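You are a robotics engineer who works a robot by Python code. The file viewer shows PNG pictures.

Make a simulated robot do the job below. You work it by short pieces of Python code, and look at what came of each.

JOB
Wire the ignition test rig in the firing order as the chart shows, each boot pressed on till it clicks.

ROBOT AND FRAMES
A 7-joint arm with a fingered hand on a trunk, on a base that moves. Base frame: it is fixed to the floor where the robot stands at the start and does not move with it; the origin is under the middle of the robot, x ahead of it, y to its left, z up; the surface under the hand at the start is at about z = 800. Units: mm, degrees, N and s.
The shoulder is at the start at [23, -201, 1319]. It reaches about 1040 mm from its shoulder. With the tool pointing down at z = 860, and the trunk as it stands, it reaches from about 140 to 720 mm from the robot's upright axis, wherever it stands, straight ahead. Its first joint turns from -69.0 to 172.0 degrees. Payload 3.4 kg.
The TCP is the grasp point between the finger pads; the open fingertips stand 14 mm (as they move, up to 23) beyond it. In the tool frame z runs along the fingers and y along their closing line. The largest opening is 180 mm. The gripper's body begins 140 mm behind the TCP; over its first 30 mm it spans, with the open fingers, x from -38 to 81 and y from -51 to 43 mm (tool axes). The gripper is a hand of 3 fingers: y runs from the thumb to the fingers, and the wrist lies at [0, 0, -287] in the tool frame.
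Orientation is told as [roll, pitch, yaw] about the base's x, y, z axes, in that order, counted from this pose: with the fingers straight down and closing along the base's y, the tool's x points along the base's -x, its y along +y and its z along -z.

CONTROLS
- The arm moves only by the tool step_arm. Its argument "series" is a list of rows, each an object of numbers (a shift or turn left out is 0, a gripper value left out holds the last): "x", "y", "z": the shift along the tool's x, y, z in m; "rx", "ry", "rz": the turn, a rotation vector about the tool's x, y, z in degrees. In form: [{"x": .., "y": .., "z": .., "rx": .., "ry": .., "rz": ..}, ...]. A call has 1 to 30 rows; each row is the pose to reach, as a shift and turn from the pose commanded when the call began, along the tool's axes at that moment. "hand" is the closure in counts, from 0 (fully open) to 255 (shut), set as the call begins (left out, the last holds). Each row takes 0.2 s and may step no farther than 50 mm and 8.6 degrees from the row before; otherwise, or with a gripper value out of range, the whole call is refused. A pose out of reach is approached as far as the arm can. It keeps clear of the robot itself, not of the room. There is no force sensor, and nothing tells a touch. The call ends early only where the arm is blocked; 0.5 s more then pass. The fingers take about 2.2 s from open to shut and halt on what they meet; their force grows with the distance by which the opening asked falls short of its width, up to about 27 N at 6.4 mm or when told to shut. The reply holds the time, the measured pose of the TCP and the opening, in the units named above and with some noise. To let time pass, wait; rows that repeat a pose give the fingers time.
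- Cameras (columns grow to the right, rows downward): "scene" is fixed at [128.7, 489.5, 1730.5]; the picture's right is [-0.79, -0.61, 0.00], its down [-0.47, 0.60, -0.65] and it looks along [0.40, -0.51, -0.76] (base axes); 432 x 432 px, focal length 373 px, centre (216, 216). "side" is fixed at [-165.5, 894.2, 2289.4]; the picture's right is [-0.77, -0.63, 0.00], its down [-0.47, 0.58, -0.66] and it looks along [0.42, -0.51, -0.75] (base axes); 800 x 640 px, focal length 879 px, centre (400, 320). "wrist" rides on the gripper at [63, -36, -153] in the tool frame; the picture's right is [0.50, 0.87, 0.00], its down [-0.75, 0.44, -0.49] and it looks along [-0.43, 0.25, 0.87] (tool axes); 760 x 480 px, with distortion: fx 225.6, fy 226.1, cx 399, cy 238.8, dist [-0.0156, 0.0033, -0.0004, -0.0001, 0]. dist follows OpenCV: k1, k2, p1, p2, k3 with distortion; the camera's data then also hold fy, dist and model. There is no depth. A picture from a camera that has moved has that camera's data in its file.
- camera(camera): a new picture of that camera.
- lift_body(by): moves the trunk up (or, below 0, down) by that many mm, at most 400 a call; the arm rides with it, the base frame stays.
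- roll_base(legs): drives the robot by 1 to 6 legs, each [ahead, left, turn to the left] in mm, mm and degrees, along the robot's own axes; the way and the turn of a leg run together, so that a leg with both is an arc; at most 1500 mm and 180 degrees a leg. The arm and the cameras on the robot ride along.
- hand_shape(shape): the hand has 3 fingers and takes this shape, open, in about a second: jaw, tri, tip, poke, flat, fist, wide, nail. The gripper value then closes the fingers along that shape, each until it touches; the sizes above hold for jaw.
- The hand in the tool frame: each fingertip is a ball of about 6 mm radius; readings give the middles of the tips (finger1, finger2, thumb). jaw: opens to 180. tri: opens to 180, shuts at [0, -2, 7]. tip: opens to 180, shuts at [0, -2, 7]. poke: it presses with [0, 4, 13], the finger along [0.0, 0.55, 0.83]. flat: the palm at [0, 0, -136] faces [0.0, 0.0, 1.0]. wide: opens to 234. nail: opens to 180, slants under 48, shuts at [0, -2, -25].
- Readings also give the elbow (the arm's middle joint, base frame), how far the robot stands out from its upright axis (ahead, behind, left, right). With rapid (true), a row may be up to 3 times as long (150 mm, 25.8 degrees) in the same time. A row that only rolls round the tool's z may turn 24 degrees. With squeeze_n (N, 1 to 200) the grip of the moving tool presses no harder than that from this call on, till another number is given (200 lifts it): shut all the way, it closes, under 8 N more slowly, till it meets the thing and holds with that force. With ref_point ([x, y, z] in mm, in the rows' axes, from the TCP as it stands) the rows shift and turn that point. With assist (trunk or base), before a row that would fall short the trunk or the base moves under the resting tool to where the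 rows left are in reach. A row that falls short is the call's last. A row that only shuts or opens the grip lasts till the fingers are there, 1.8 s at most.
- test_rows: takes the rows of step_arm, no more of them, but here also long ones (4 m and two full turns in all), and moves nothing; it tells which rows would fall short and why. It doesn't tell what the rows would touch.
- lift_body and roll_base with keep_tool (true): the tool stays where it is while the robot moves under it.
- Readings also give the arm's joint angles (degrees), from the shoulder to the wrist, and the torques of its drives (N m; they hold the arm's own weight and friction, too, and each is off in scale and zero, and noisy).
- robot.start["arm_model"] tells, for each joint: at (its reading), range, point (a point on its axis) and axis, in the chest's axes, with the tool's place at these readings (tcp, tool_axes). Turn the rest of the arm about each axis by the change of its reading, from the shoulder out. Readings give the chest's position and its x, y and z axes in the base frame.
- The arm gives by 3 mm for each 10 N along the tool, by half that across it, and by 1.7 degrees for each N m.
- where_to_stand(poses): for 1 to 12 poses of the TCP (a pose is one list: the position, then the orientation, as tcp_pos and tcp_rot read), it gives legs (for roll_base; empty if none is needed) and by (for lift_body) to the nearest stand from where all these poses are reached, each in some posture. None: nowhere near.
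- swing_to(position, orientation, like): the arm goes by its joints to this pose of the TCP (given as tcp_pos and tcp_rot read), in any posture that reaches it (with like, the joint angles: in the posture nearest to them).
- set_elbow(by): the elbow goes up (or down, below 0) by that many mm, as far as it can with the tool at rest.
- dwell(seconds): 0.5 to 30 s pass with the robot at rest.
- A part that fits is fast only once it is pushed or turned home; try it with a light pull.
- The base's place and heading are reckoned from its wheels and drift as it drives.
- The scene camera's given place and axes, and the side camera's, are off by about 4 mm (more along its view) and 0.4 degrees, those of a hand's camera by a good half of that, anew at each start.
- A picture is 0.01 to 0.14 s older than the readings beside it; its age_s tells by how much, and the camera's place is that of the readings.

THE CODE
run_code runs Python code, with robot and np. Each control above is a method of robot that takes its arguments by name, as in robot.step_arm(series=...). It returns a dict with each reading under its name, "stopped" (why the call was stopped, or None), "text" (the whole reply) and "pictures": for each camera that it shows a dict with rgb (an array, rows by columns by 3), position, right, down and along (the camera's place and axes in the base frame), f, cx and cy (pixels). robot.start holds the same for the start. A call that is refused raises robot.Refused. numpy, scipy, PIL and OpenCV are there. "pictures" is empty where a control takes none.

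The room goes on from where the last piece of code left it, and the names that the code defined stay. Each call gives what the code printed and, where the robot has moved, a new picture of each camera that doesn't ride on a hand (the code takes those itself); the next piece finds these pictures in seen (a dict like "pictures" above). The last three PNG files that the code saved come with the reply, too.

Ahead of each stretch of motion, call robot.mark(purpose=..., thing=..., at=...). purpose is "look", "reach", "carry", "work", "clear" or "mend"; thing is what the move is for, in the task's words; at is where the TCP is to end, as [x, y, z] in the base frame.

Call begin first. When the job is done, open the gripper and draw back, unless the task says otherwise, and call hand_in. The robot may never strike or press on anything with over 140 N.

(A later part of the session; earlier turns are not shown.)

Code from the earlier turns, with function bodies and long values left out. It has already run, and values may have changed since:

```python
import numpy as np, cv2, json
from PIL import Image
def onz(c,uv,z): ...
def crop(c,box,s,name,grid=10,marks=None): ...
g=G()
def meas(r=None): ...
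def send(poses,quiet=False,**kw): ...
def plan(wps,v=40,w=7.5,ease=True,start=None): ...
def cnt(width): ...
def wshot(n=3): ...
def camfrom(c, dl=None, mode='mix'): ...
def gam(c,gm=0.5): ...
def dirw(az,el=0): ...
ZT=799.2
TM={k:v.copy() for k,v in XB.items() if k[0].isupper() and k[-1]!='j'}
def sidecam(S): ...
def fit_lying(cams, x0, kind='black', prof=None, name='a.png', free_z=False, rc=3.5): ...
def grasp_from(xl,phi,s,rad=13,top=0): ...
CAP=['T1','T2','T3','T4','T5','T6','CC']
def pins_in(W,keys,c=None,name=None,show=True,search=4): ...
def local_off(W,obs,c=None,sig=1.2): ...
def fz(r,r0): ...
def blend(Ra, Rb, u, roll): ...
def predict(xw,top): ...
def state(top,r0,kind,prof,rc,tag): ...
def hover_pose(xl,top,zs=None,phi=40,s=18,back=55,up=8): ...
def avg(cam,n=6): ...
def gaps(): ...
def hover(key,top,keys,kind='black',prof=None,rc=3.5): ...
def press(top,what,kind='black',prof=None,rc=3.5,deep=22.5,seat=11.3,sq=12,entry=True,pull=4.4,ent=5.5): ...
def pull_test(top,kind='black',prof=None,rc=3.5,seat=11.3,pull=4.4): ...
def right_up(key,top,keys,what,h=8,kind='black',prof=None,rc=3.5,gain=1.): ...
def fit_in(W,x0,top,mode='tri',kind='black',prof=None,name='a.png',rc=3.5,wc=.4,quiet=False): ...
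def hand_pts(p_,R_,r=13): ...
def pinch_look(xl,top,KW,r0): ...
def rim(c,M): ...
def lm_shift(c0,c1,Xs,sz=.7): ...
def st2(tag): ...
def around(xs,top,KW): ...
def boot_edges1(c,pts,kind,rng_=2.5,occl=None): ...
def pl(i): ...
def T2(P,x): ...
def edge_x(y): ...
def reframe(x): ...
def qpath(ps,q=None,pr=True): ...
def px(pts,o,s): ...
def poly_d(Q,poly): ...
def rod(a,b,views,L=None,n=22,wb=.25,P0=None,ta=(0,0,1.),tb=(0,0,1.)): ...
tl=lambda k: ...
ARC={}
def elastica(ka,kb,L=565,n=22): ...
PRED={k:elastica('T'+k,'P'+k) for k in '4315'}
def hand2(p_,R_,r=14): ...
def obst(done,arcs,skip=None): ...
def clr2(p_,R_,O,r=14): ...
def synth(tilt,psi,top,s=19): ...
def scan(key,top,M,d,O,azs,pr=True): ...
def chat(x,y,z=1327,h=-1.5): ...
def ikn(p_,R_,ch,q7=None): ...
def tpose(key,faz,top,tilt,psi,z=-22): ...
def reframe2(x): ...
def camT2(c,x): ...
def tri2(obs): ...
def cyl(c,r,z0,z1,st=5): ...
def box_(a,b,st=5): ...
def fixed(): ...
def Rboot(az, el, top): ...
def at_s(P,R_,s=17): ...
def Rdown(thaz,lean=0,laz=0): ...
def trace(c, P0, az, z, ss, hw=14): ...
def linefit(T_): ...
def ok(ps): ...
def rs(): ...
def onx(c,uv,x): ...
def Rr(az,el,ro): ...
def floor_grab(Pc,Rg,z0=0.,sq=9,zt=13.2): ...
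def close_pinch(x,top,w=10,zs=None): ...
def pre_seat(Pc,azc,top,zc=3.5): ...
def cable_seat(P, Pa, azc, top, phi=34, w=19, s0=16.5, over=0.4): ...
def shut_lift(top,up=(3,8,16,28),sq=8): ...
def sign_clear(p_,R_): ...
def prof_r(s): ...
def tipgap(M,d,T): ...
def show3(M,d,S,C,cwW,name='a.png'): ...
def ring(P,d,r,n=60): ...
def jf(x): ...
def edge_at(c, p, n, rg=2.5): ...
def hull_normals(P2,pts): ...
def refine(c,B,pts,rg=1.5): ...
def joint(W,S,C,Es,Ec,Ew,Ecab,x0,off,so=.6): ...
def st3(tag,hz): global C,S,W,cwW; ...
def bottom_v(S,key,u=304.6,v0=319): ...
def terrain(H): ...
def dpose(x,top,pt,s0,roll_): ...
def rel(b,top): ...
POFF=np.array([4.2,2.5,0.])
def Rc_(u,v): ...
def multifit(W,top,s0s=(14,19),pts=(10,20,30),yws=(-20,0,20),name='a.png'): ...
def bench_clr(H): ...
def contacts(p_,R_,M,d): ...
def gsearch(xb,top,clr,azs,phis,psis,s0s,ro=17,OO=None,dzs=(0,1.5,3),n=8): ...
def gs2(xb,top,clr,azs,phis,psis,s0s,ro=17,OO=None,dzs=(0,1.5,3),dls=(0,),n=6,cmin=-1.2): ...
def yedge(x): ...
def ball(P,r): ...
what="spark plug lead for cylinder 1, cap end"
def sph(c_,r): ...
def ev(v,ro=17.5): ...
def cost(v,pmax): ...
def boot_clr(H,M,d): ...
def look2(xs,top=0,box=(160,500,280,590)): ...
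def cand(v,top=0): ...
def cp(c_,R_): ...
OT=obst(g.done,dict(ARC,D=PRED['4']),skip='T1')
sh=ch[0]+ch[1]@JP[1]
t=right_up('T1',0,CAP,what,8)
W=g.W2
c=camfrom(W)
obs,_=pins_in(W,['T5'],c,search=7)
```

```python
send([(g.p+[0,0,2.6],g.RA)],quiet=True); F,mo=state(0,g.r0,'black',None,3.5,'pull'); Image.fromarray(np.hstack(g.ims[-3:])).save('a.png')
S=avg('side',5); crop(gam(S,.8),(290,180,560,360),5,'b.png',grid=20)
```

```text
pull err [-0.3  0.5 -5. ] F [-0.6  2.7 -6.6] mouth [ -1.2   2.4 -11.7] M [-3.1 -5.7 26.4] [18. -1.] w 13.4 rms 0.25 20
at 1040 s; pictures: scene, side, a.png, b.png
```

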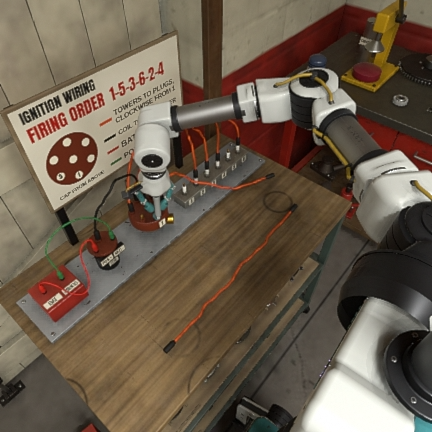

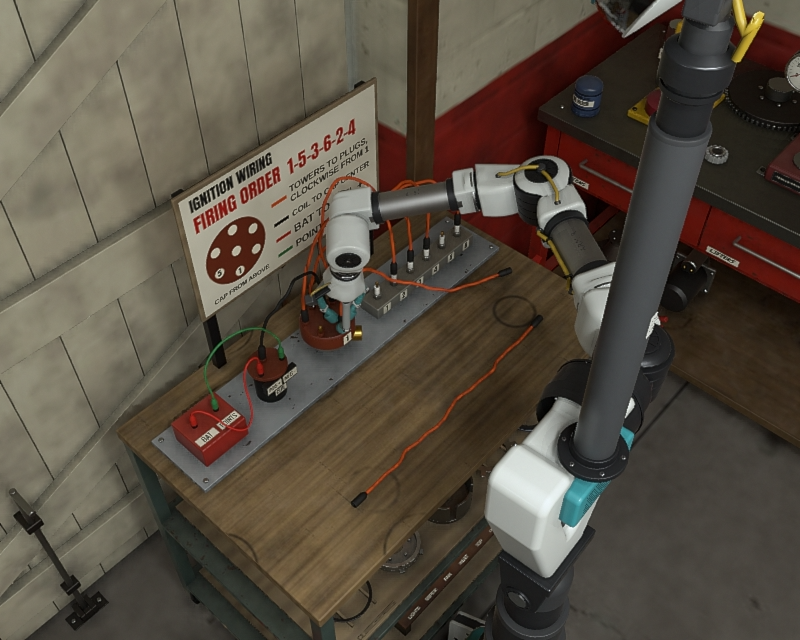

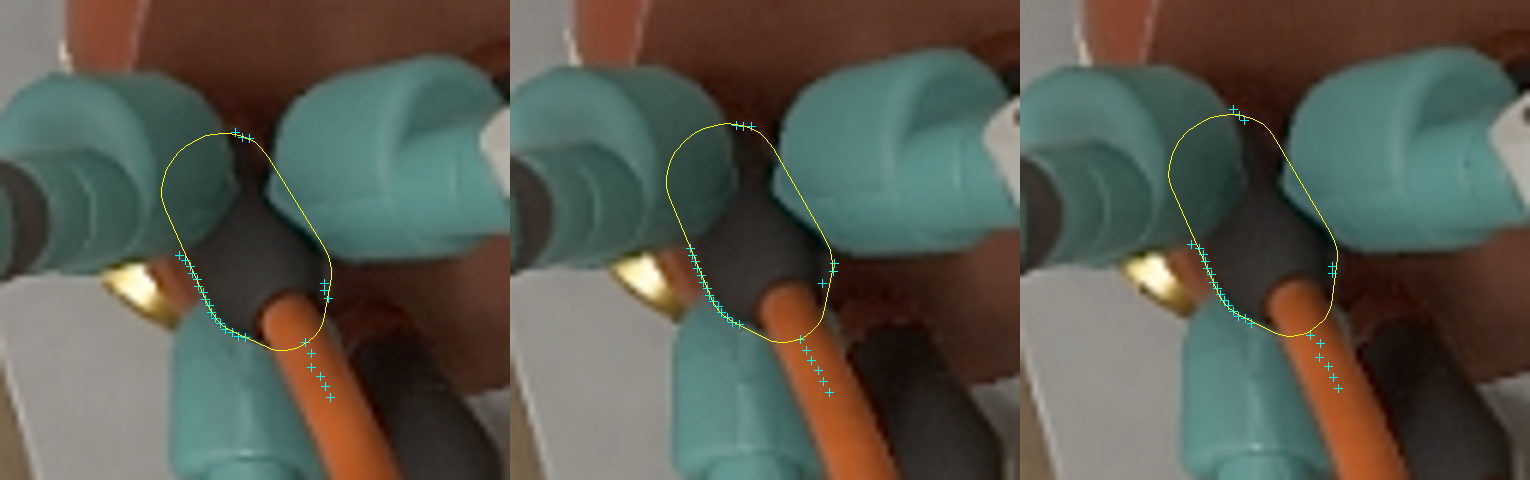

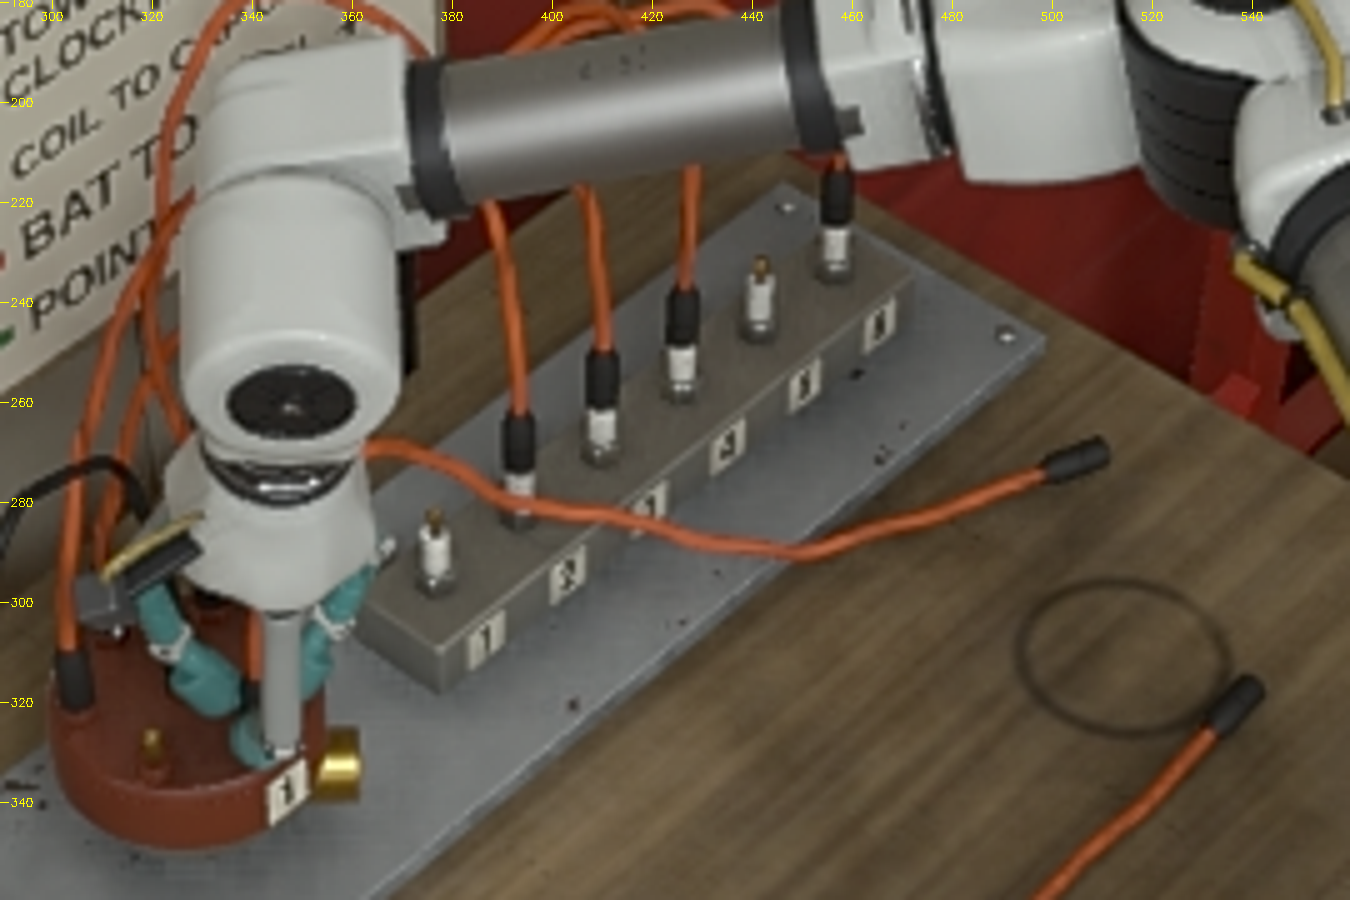

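```python
g.done.append('T1'); g.offT=g.tgt-TM['T1']+np.array([-.6,1.2,0])
S=avg('side',8); cs=sidecam(S); SB=S
Pm_=onz(cs,(511,270),ZT+7.3); Pt_=onz(cs,(498.5,273.5),ZT+6); print(Pm_,Pt_)
az_=np.degrees(np.arctan2(*(Pm_-Pt_)[1::-1])); xl=fit_lying([cs],np.r_[Pm_,az_,0],name='a.png')
print('edge',[onz(cs,u,ZT).round() for u in ((498,246),(530,261),(559,275))])
print('E cable',[onz(cs,u,ZT+3.5).round() for u in ((490,276.5),(476,282.5),(462,286.5),(450,289.5))])
print('B right',[onz(cs,u,ZT+3.5).round() for u in ((540,316),(531,326),(518,342),(507,350),(497,360))])
xl[:3]+=POFF*np.array([1,1,0])*.7
for phi in (44,50):
    ph,Rg,pg=hover_pose(xl,1,phi=phi,s=17.5); print(phi,ph.round(),pg.round(),round(np.linalg.norm(pg-287*Rg[:,2]-sh)),clr2(pg,Rg,OT,17)[:2],clr2(ph,Rg,OT,17)[:2],terrain(hand_pts(pg,Rg,17)))
```

```text
[ 524.53095907 -465.41070798  806.5       ] [ 543.19036059 -439.04830031  805.2       ]
mouth [ 526.6 -464.2  807.2] az,el [-117.1    0. ] tail [ 542.6 -432.8  807.1] [26]
edge [array([ 597., -525.,  799.]), array([ 506., -526.,  799.]), array([ 426., -525.,  799.])]
E cable [array([ 555., -421.,  803.]), array([ 572., -385.,  803.]), array([ 591., -354.,  803.]), array([ 609., -330.,  803.])]
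B right [array([ 396., -380.,  803.]), array([ 397., -341.,  803.]), array([ 397., -283.,  803.]), array([ 405., -249.,  803.]), array([ 408., -212.,  803.])]
44 [ 556. -411.  865.] [ 538. -446.  819.] 708 [(33.3, 'aF', 'p', 990), (44.4, 'aD', 'p', 982)] [(23.4, 'aD', 'p', 998), (27.4, 'aF', 'p', 1043)] [(1.4, '2'), (6.1, 't'), (39.9, 't')]
50 [ 553. -416.  869.] [ 537. -447.  819.] 701 [(40.6, 'aD', 'p', 1029), (42.7, 'aC', 'p', 971)] [(28.4, 'aD', 'p', 1094), (39.3, 'aF', 'p', 1043)] [(2.6, '2'), (8.7, 't'), (42.5, 't')]
at 1040 s; pictures: a.png
```

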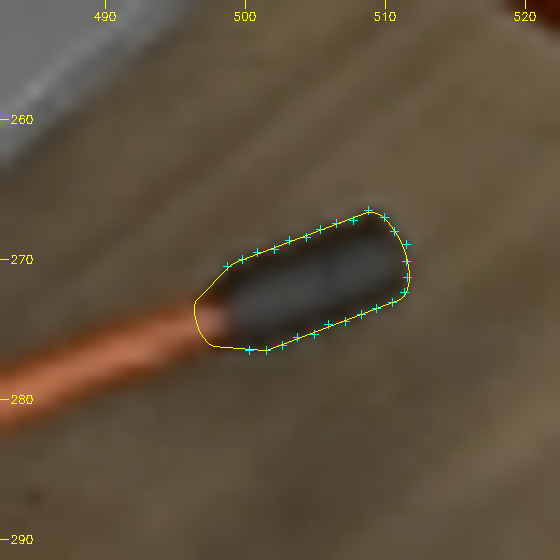

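```python
print(g.last['joint angles'])
ph,Rg,pg=hover_pose(xl,1,phi=52,s=17.5)
R_=g.RA; p_=g.pA-[0,0,g.n0-2]; h=dirw(145)
tw=-132
Ecab=np.array([[686,-21,935],[686,-21,990],[705,-55,1015],[712,-110,990],[690,-180,900],[650,-260,825],[609,-330,803],[572,-385,803],[545,-435,805]])
OE=obst(g.done,dict(ARC,D=PRED['4'],E=Ecab))
wps=[(p_+h*8+[0,0,18],R_),(p_+h*42+[0,0,42],R_),(np.array([560,10,990.]),blend(R_,Rg,(.1,.15),tw)),(np.array([480,-170,975.]),blend(R_,Rg,(.45,.6),tw)),(np.array([505,-350,920.]),blend(R_,Rg,(.85,.95),tw)),(ph,Rg)]
ps=plan(wps,36,8,start=(p_,R_)); print(len(ps))
for p1,R1 in ps[::2]: print(p1.round(),clr2(p1,R1,{k:v for k,v in OE.items() if k!='T1'},20)[:2])
q=qpath(ps,pr=True)
```

```text
[93.1, 42.8, -105.3, 82.4, -101.4, 71.0, -97.2]
35
[680. -14. 949.] [(6.8, 'aE', '2', 943), (16.5, 'aK', '1', 1052)]
[635.   7. 979.] [(33.5, 'aE', '1', 987), (48.3, 'aK', '1', 1079)]
[589.   9. 988.] [(75.3, 'aE', '1', 987), (88.7, 'aK', '1', 1080)]
[558.  10. 990.] [(104.2, 'aE', '2', 990), (126.7, 'aK', '1', 1080)]
[539.   2. 989.] [(114.1, 'aE', '2', 990), (133.4, 'aD', '2', 1018)]
[522. -18. 988.] [(122.8, 'aE', '2', 990), (135.3, 'aD', '2', 1044)]
[507. -46. 986.] [(132.2, 'aE', '2', 990), (135.4, 'aD', '2', 1048)]
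[495. -79. 984.] [(137.9, 'aD', '2', 1048), (142.2, 'aE', '2', 994)]
[ 486. -114.  981.] [(144.2, 'aD', '2', 1048), (151.3, 'aE', '2', 1001)]
[ 481. -148.  977.] [(154.3, 'aD', '2', 1048), (162.6, 'aE', '2', 1003)]
[ 480. -179.  974.] [(165.7, 'aD', '2', 1048), (172.4, 'aE', '2', 1000)]
[ 481. -210.  968.] [(157.8, 'aD', 'p', 1124), (177.3, 'aE', '2', 960)]
[ 485. -241.  960.] [(142.7, 'aD', 'p', 1130), (165.9, 'aF', 't', 1017)]
[ 489. -274.  950.] [(125.4, 'aD', 'p', 1133), (143.7, 'aF', 't', 1001)]
[ 496. -310.  937.] [(107.1, 'aD', 'p', 1134), (125.6, 'aF', 't', 986)]
[ 505. -350.  920.] [(91.2, 'aD', 'p', 1133), (111.4, 'aE', 't', 803)]
[ 536. -397.  887.] [(47.3, 'aD', 'p', 1112), (63.3, 'aE', 't', 803)]
[ 553. -417.  870.] [(27.3, 'aD', 'p', 1094), (44.3, 'aC', 'p', 1007)]
[[  94   44 -105   84 -101   72  -97    0]
 [ 101   49 -107  105 -101   81 -111    0]
 [ 104   54 -110  110  -97   84 -150    0]
 [ 126   45 -145  119  -99   70 -170   66]
 [ 116   37 -145  132 -119   83 -170  188]
 [ 105   21 -145  142 -120   96 -170  334]
 [  87    8 -145  142 -113  112 -170  494]] [  85    8 -145  142 -113  113 -170  600]
at 1040 s; pictures: none, as the robot has not moved
```

```python
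tw=132
wps=[(p_+h*8+[0,0,18],R_),(p_+h*42+[0,0,42],R_),(np.array([570,0,990.]),blend(R_,Rg,(.1,.15),tw)),(np.array([500,-170,975.]),blend(R_,Rg,(.45,.6),tw)),(np.array([510,-345,925.]),blend(R_,Rg,(.85,.95),tw)),(ph,Rg)]
ps=plan(wps,36,8,start=(p_,R_)); print(len(ps))
print([clr2(p1,R1,{k:v for k,v in OE.items() if k!='T1'},21)[0][:2] for p1,R1 in ps[::2]])
q=qpath(ps,pr=True)
n1=next(i for i,(p1,_) in enumerate(ps) if p1[1]<-200); psE=ps; print(n1)
if q[:,7].max()<1:
    robot.mark(purpose="clear",thing=what,at=list(ps[2][0].round()))
    send([(p_,R_),(p_,R_)],hand=cnt(31),squeeze_n=8,quiet=True); print(g.last['gripper_width'],g.last['fingertips'])
    W=wshot(2); crop(gam(W,.85),(280,100,560,340),4,'b.png',grid=0)
```

```text
23
[(7.7, 'aE'), (29.7, 'aE'), (72.2, 'aE'), (98.4, 'aE'), (129.7, 'aD'), (124.3, 'aD'), (103.1, 'aD'), (96.4, 'aD'), (88.3, 'aD'), (79.0, 'aD'), (45.7, 'aD'), (27.3, 'aD')]
[[  94   44 -105   84 -101   72  -97    0]
 [  99   49 -105  102 -102   81  -73    0]
 [ 100   53 -106  109 -103   87  -47    0]
 [ 100   61 -107  110 -105   90  -32    0]
 [  99   67 -108  104 -106   92  -20    0]
 [  97   67 -109   94 -111   93   -7    0]
 [  92   63 -110   77 -112   91    4    0]
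 [  84   53 -110   52 -112   84   -1    0]] [  83   51 -110   48 -112   83   -2    0]
13
30.8 [[16.9, 9.0, 6.6], [-19.6, 11.3, 6.6], [0.2, -20.8, 7.3]]
at 1041 s; pictures: scene, side, b.png
```

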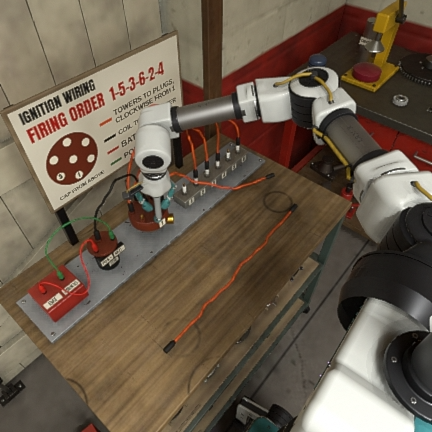

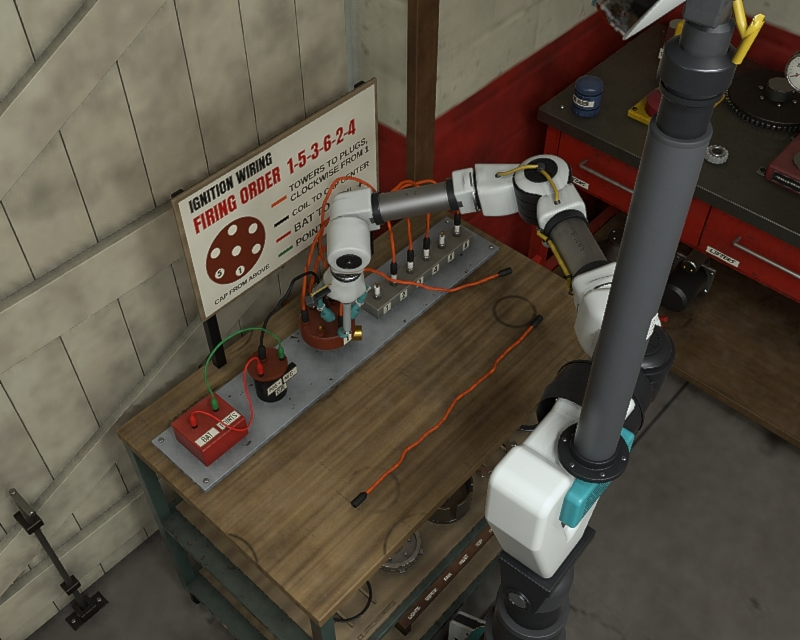

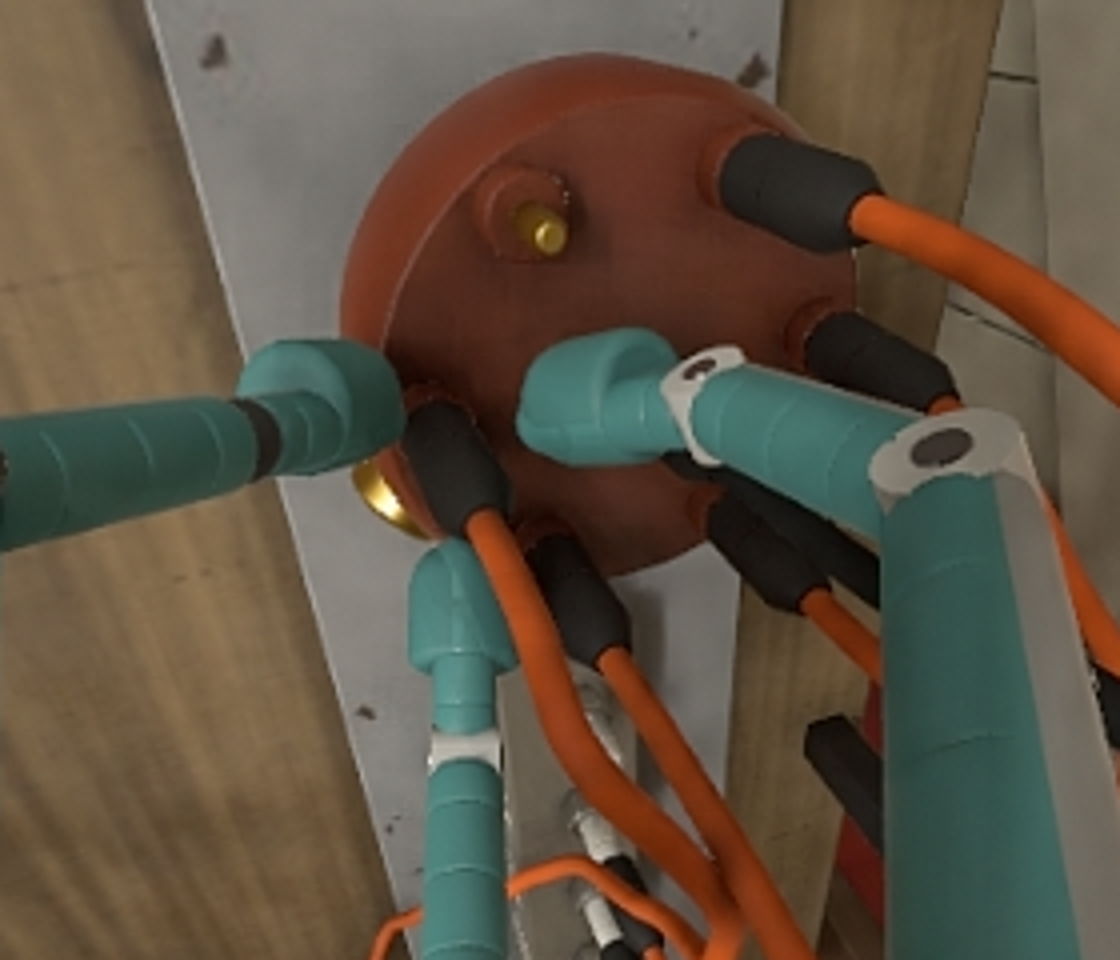

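```python
what="spark plug lead for cylinder 1, plug end"
if ok(psE):
    send(psE[:6],quiet=True)
    robot.mark(purpose="reach",thing=what,at=list(pg.round()))
    send(psE[6:],hand=cnt(24),quiet=True); print(g.last['joint angles'],g.last['elbow'],(meas()[0]-g.p).round(1))
    W=wshot(3); g.Wh=W; c=camfrom(W); xl2=fit_lying([c],xl,name='a.png'); Image.fromarray(gam(W,.8)['rgb'].astype(np.uint8)).resize((1520,960)).save('c.png')
    S=avg('side',5); crop(gam(S,.8),(290,160,560,360),5,'b.png',grid=20)
```

```text
[82.7, 50.7, -109.2, 48.4, -112.2, 83.9, -1.5] [312.7, -236.4, 1264.0] [-0.2 -2.1 -1.7]
mouth [ 530.5 -464.9  806.8] az,el [-115.3   -0.1] tail [ 545.6 -433.   806.9] [39]
at 1046 s; pictures: scene, side, a.png, c.png, b.png
```

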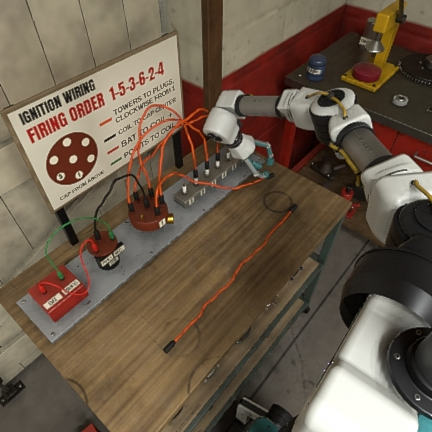

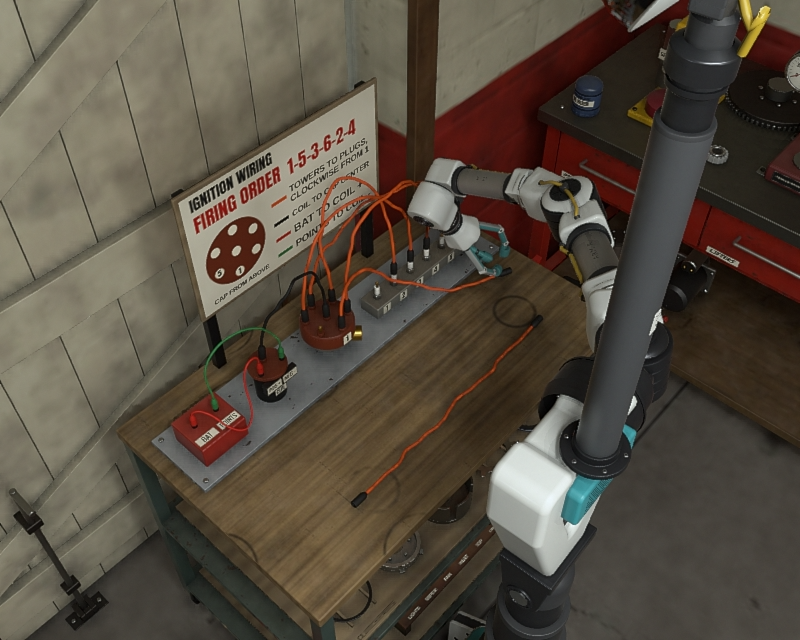

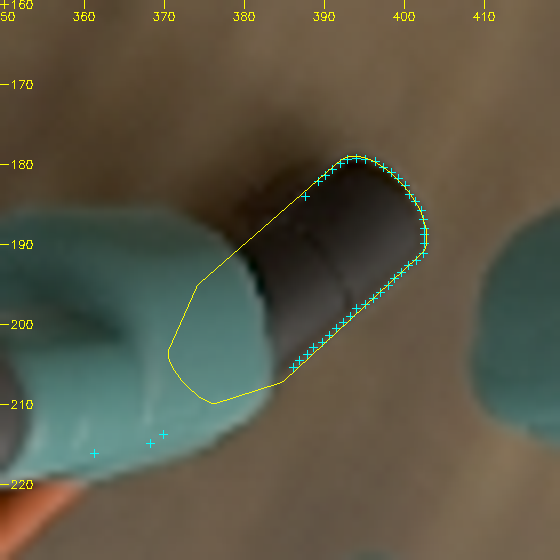

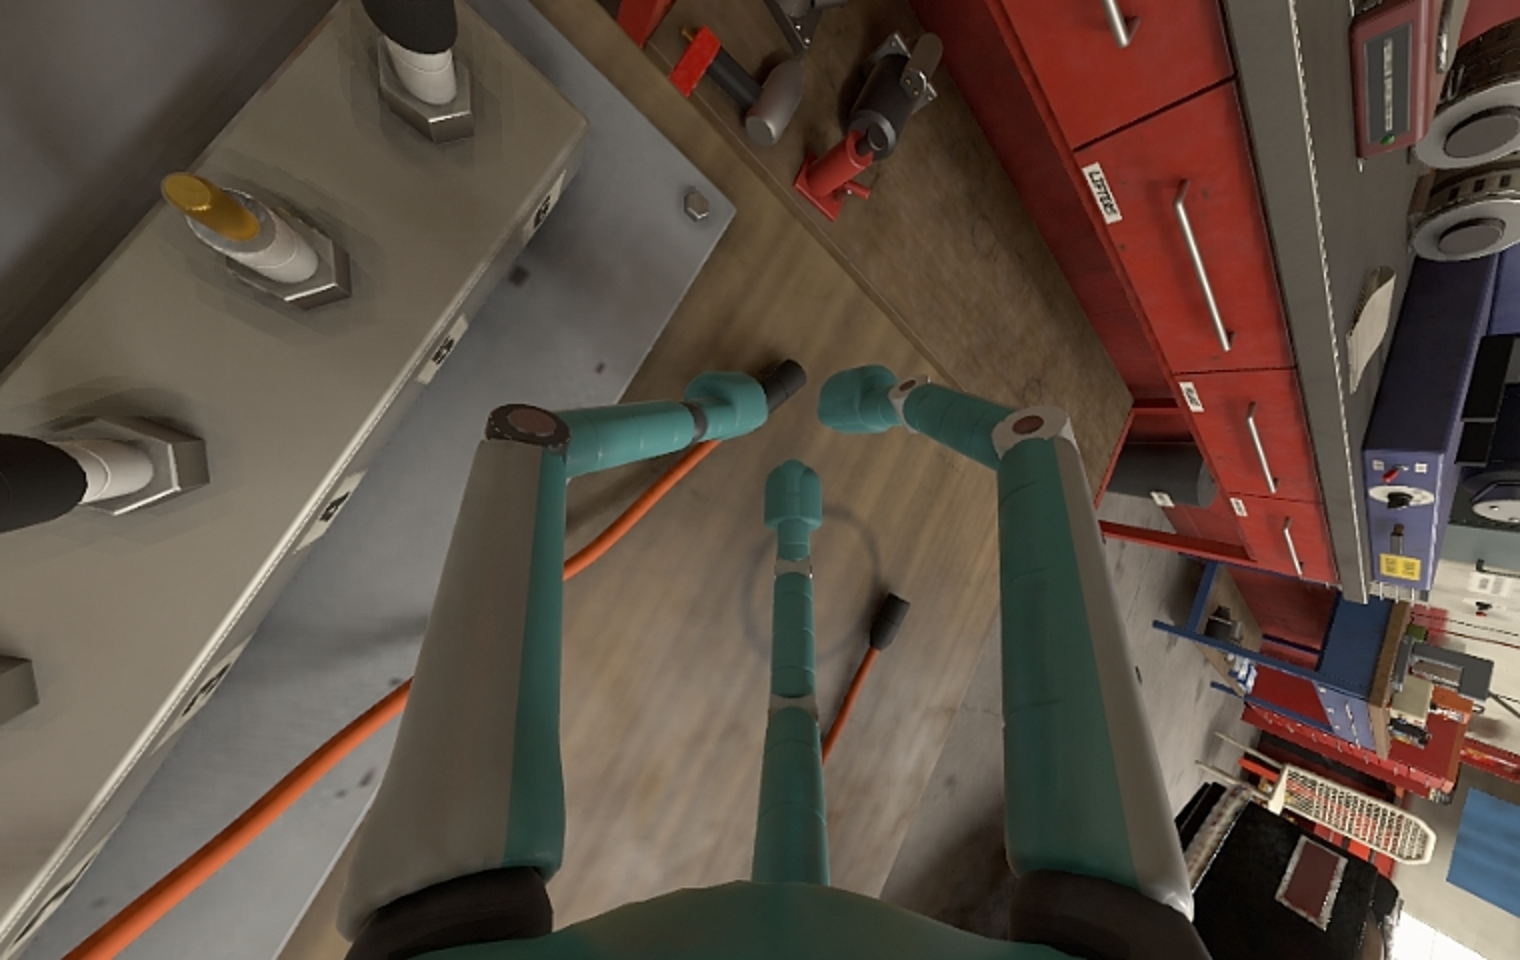

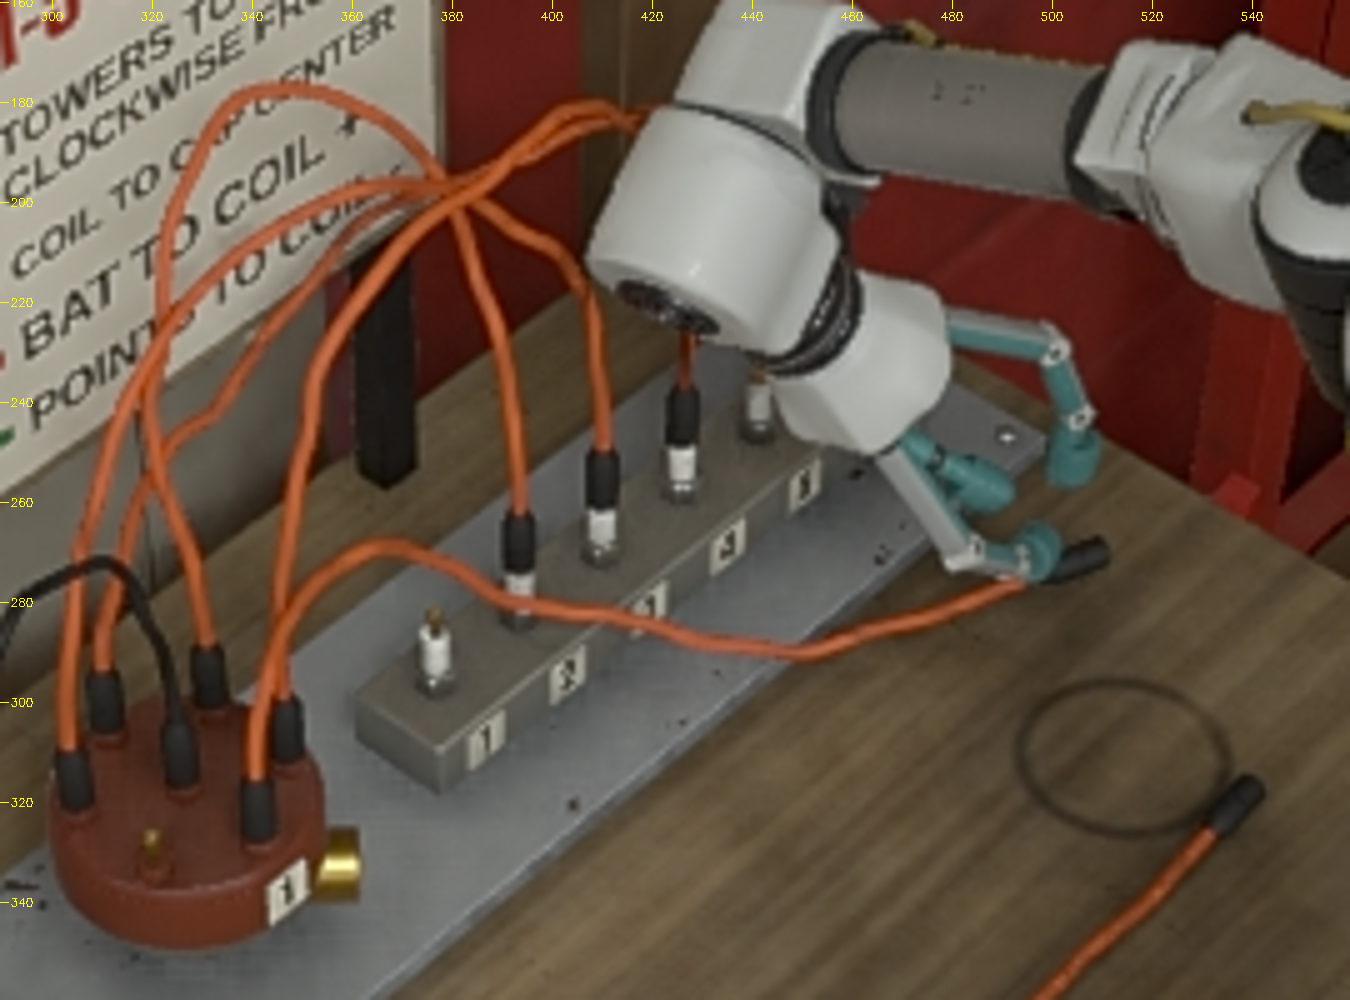

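```python
xl=xl2.copy(); xy,Rg=grasp_from(xl,49,17.5,top=1); pg=np.r_[xy,ZT+19.6]+[.1,1.0,0]
print(pg.round(1),terrain(hand_pts(pg-[0,0,1.5],Rg,17)),clr2(pg,Rg,{k:v for k,v in OE.items() if k!='aE'},17)[:2])
ps=plan([(pg-Rg[:,2]*16+[0,0,5],Rg),(pg,Rg)],18,6); r0=g.last
if ok(ps):
    robot.mark(purpose="reach",thing=what,at=list(pg.round()))
    send(ps,quiet=True); x=pinch_look(xl,1,{},r0)
```

```text
[ 538.  -448.4  818.8] [(1.0, '2'), (7.2, 't'), (42.5, 't')] [(44.6, 'aC', 'p', 974), (45.2, 'aD', 'p', 1025)]
mouth [ 530.5 -465.4  807. ] az,el [-118.1    0. ] tail [ 547.1 -434.2  806.9] [33]
F [1.8 1.5 5.3] err [1.4 0.1 0.7] in tool [ 5.4  3.2 21.6 48.9  2.8] tips: s [ 1.6 21.2 21.5] side [ -0.6 -17.2  14.4] up [17.9  0.3  1.3] z [26.1  8.4  9.3]
at 1048 s; pictures: scene, side, a.png, b.png
```

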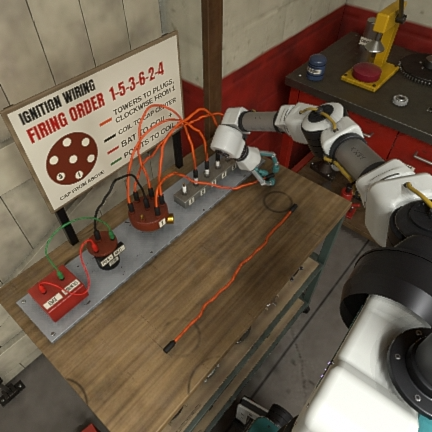

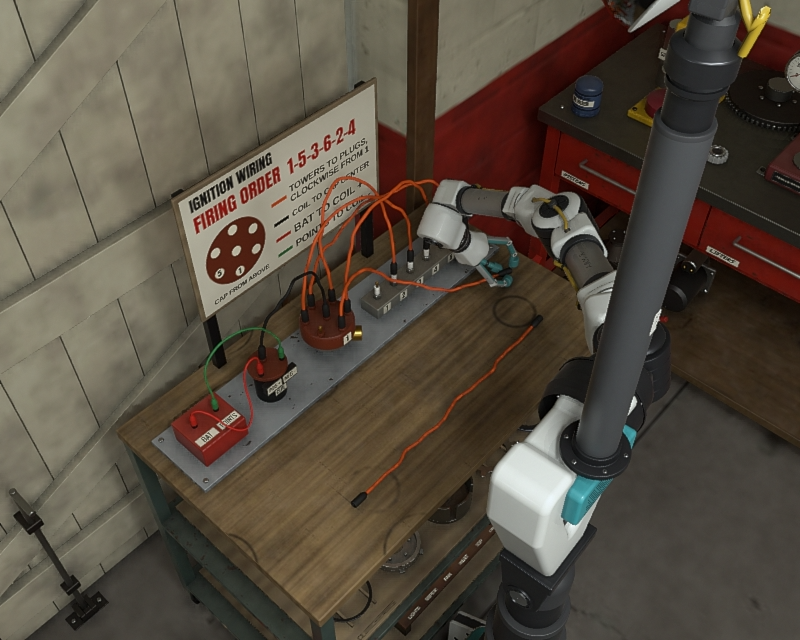

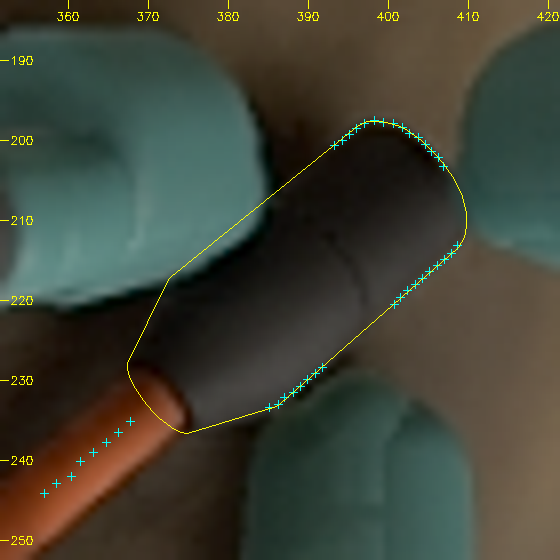

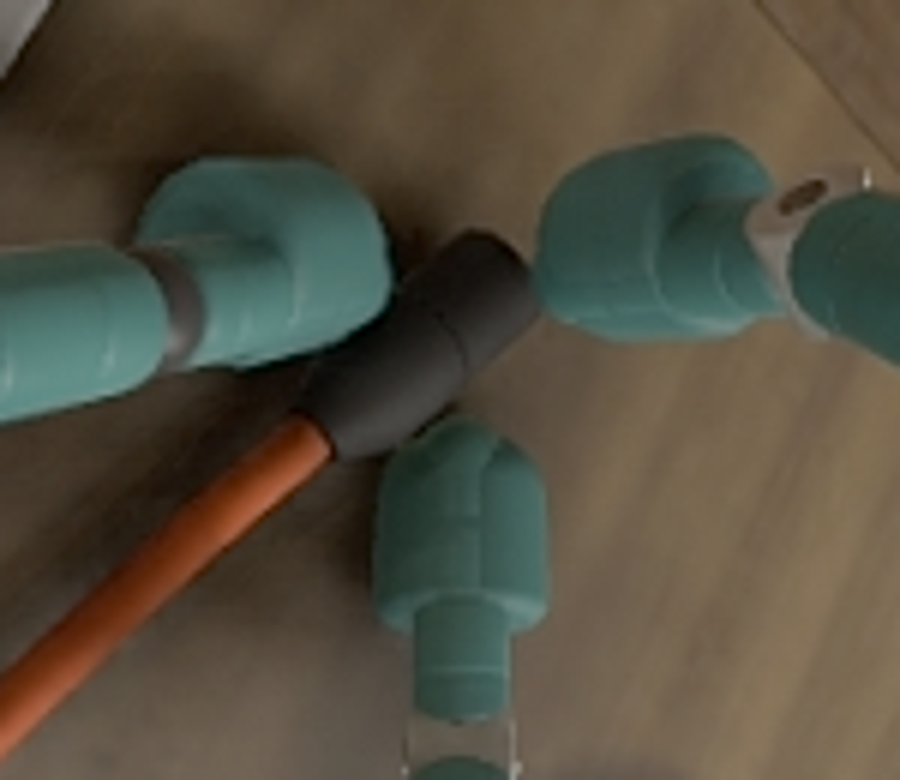

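```python
pg,Rg=g.p.copy(),g.R; r1=g.last; sd=dirw(x[3]+90)*(-0.0)
send([(pg-[0,0,z],Rg) for z in (0,.2,.5,.8,.8,.8)],hand=cnt(10),squeeze_n=3,quiet=True)
pm,Rm=meas(); print('err',(pm-g.p).round(1),'F',fz(g.last,r0).round(1),'w',g.last['gripper_width'],g.last['fingertips'],'tips z',[round(float((pm+Rm@np.array(t))[2]-ZT),1) for t in g.last['fingertips']])
W=wshot(2); g.top=1; g.Wp=W; fit_in(W,predict(x,1),1,'pinch',name='a.png'); print(gaps()); rel(g.bx,1)
# B's cable near its right boot, from the hover picture and the side camera
ch_=camfrom(g.Wh); xB=fit_lying([ch_],np.r_[396+3,-382+2,806.5,268,0],name='b.png')
TB=trace(cs,[400,-290,0],266,ZT+3.5,np.arange(-70,50,8),14); print(TB.round(1))
```

```text
err [ 0.7 -1.6 -0.6] F [0.6 0.2 3.6] w 15.9 [[11.3, 6.4, 7.4], [-12.5, 8.1, 6.8], [0.3, -13.5, 7.3]] tips z [21.2, 8.7, 8.4]
mouth [ 6.12  5.66 20.93] pitch,yaw [47.4  3. ] n 28 6 rms 0.12 s [ 5.7 19.9 20.7] dist [13.4 12.5 12.6] under [-4.  2.]
[ 96. 182.  82.]
s [ 5.7 19.9 20.7] up [13.3 -0.4  0.9] side [  0.9 -12.5  12.6]
mouth [ 394.1 -373.4  807. ] az,el [261.4   0.2] tail [ 399.4 -338.5  806.9] [41]
[[ 406.6 -220.3  802.7   11.5  -70. ]
 [ 406.1 -228.3  802.7   11.5  -62. ]
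 [ 405.5 -236.3  802.7   11.   -54. ]
 [ 405.1 -244.2  802.7   11.2  -46. ]
 [ 403.9 -252.2  802.7   12.5  -38. ]
 [ 403.  -260.1  802.7   12.2  -30. ]
 [ 401.8 -268.1  802.7   12.   -22. ]
 [ 400.4 -276.   802.7   12.2  -14. ]
 [ 399.  -283.9  802.7   12.2   -6. ]
 [ 398.2 -291.9  802.7   11.2    2. ]
 [ 397.6 -299.9  802.7   12.    10. ]
 [ 397.6 -307.9  802.7   12.2   18. ]
 [ 397.3 -315.9  802.7   12.8   26. ]
 [ 397.  -323.9  802.7   12.2   34. ]
 [ 396.6 -331.9  802.7   12.5   42. ]]
at 1049 s; pictures: scene, side, a.png, b.png
```

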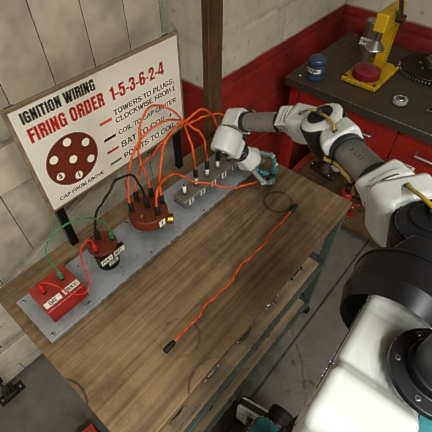

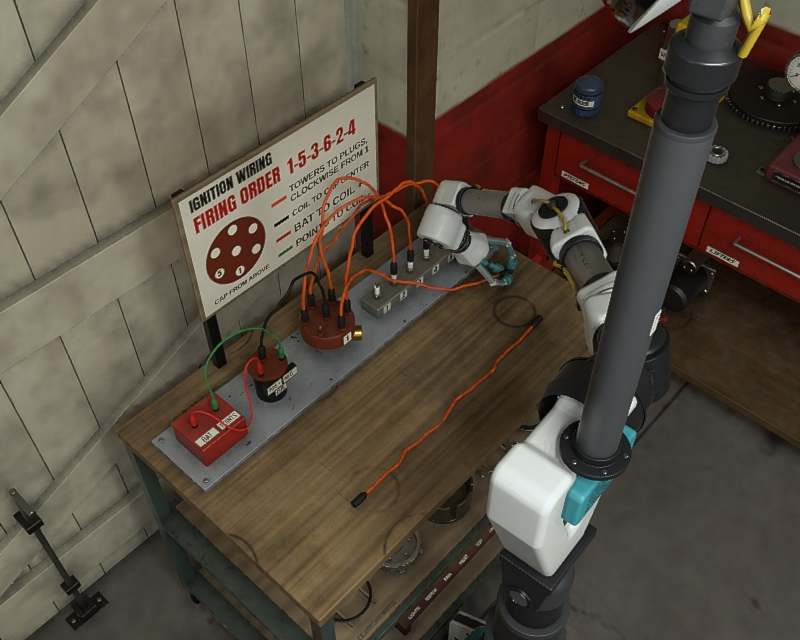

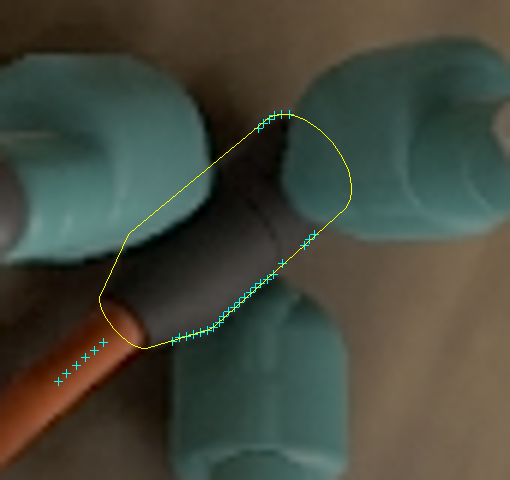

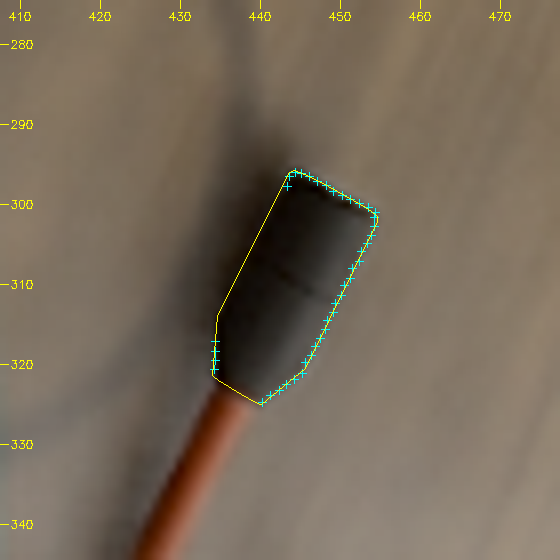

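```python
azE=240; Pc=np.array([402.2,-270,ZT+21]); R1=Rboot(azE,0,1)
P0_=g.p+g.R@(g.M-g.d*17)
wps=[at_s(P0_+[-4,6,9],g.R),at_s((P0_+Pc)/2+[0,0,8],blend(g.R,R1,.5,0)),at_s(Pc+[14,-12,2],R1),at_s(Pc,R1)]
ps=plan(wps,22,6); q=qpath(ps,pr=True)
print([terrain(hand_pts(p1,R_,14))[0][0] for p1,R_ in ps])
if ok(ps):
    robot.mark(purpose="carry",thing=what,at=list(ps[-1][0].round()))
    send(ps,squeeze_n=4,quiet=True); P,T_=pre_seat(Pc,260,1); print(gaps()); rel(g.bx,1); print(T_.round(1))
```

```text
[[  77   49 -110   43 -114   78   -3    0]
 [  79   53 -111   55 -116   81    6    0]
 [  80   56 -113   67 -118   85   14    0]
 [  81   58 -113   76 -119   88   22    0]
 [  81   58 -114   83 -119   91   29    0]
 [  81   59 -114   90 -120   94   36    0]
 [  80   59 -115   93 -120   95   38    0]] [  80   59 -115   93 -120   95   38    0]
[11.3, 13.5, 14.8, 15.6, 16.0, 16.0, 15.9, 15.7, 15.6, 15.4, 15.2, 14.0, 13.3]
mouth [ 6.66  5.54 19.93] pitch,yaw [57.5  2.8] n 2 3 rms 0.07 s [10.  19.7 19.4] dist [11.2 10.4 10.4] under [-20. -15.]
boot [ 403.4 -270.1  817.8] dir [-0.495 -0.851  0.175] w 12.0 err [ 1.6 -0.2 -0.9]
cable s,side,width [(-52, -8.8, 7.25), (-46, -8.2, 7.0), (-40, -7.7, 7.0), (-34, -6.8, 7.75), (-28, -5.9, 7.0), (32, -1.7, 9.0), (38, -0.9, 8.5), (44, 0.2, 8.25)]
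[ 81. 215.  64.]
s [10.  19.7 19.4] up [11.1  2.4  3.8] side [  0.9 -10.1   9.6]
[[ 403.7 -217.5  802.7    7.2  -52. ]
 [ 403.3 -223.5  802.7    7.   -46. ]
 [ 402.7 -229.5  802.7    7.   -40. ]
 [ 402.6 -235.5  802.7    7.8  -34. ]
 [ 402.4 -241.6  802.7    7.   -28. ]
 [ 396.2 -301.4  802.7    9.    32. ]
 [ 395.8 -307.5  802.7    8.5   38. ]
 [ 395.9 -313.6  802.7    8.2   44. ]]
at 1053 s; pictures: scene, side, a.png, b.png
```

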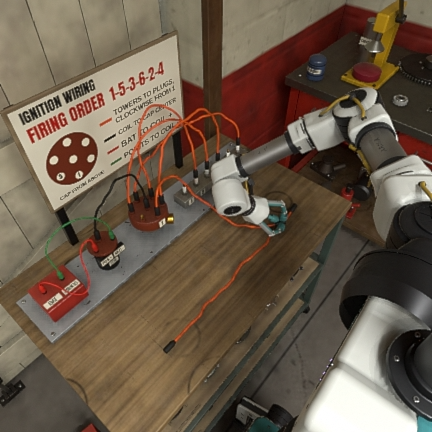

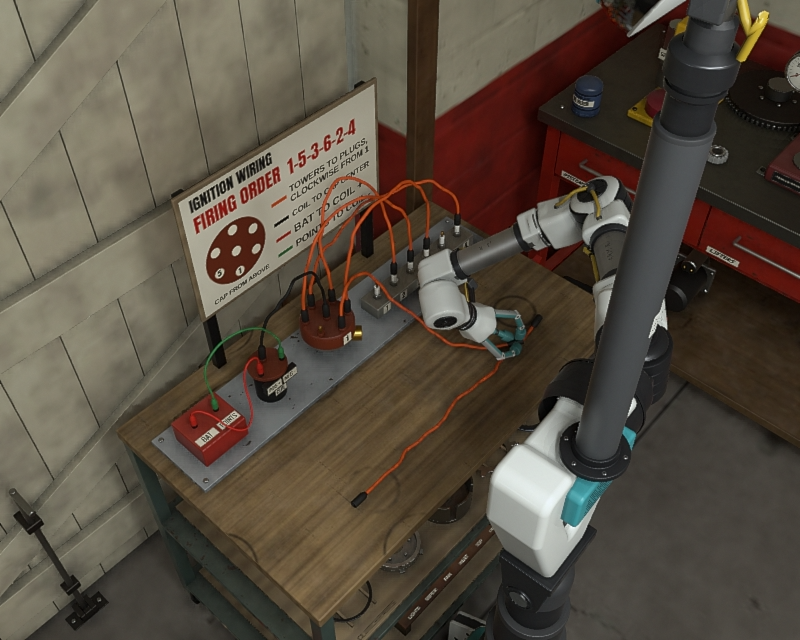

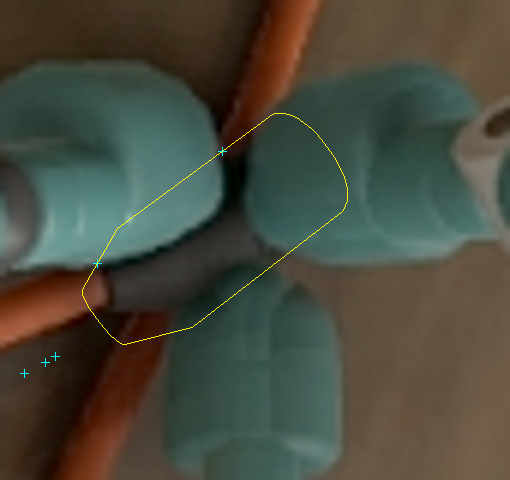

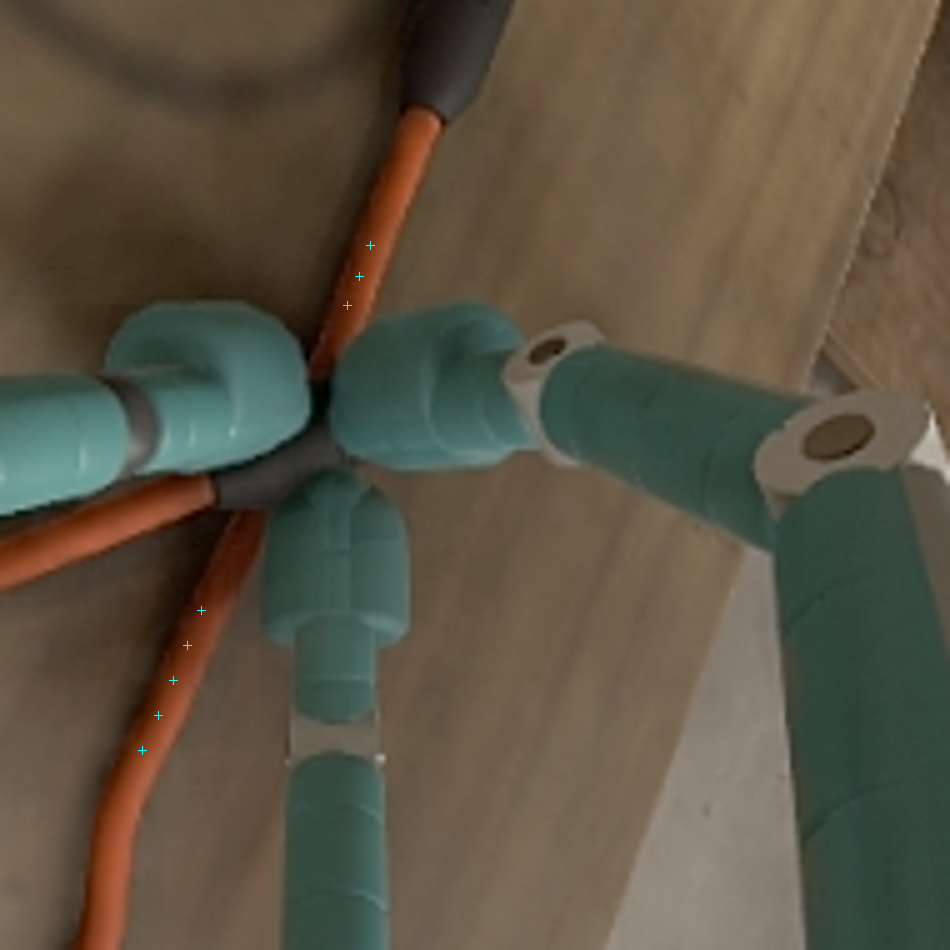

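```python
W=wshot(5); cw=camfrom(W); S=avg('side',8); cs=sidecam(S); pm,Rm=meas()
print((pm+np.array(g.last['fingertips'])@Rm.T).round(1))
crop(gam(S,.7),(470,310,550,375),14,'c.png',grid=0); crop(gam(W,.55),(340,180,440,260),11,'b.png',grid=10)
for z in (7.3,11,14.3):
    a=onz(cw,(373,228.2),ZT+z); b=onz(cw,(335,242.5),ZT+z); print(z,a.round(1),b.round(1),np.degrees(np.arctan2(*(a-b)[1::-1]))%360)
```

```text
[[ 402.6 -275.1  829.5]
 [ 397.1 -262.5  819.4]
 [ 414.1 -272.5  820.5]]
7.3 [ 408.9 -259.6  806.5] [ 433.5 -237.7  806.5] 221.78860944852806
11 [ 410.7 -258.8  810.2] [ 434.7 -237.3  810.2] 221.7886094485281
14.3 [ 412.3 -258.1  813.5] [ 435.8 -237.1  813.5] 221.7886094485281
at 1053 s; pictures: c.png, b.png
```

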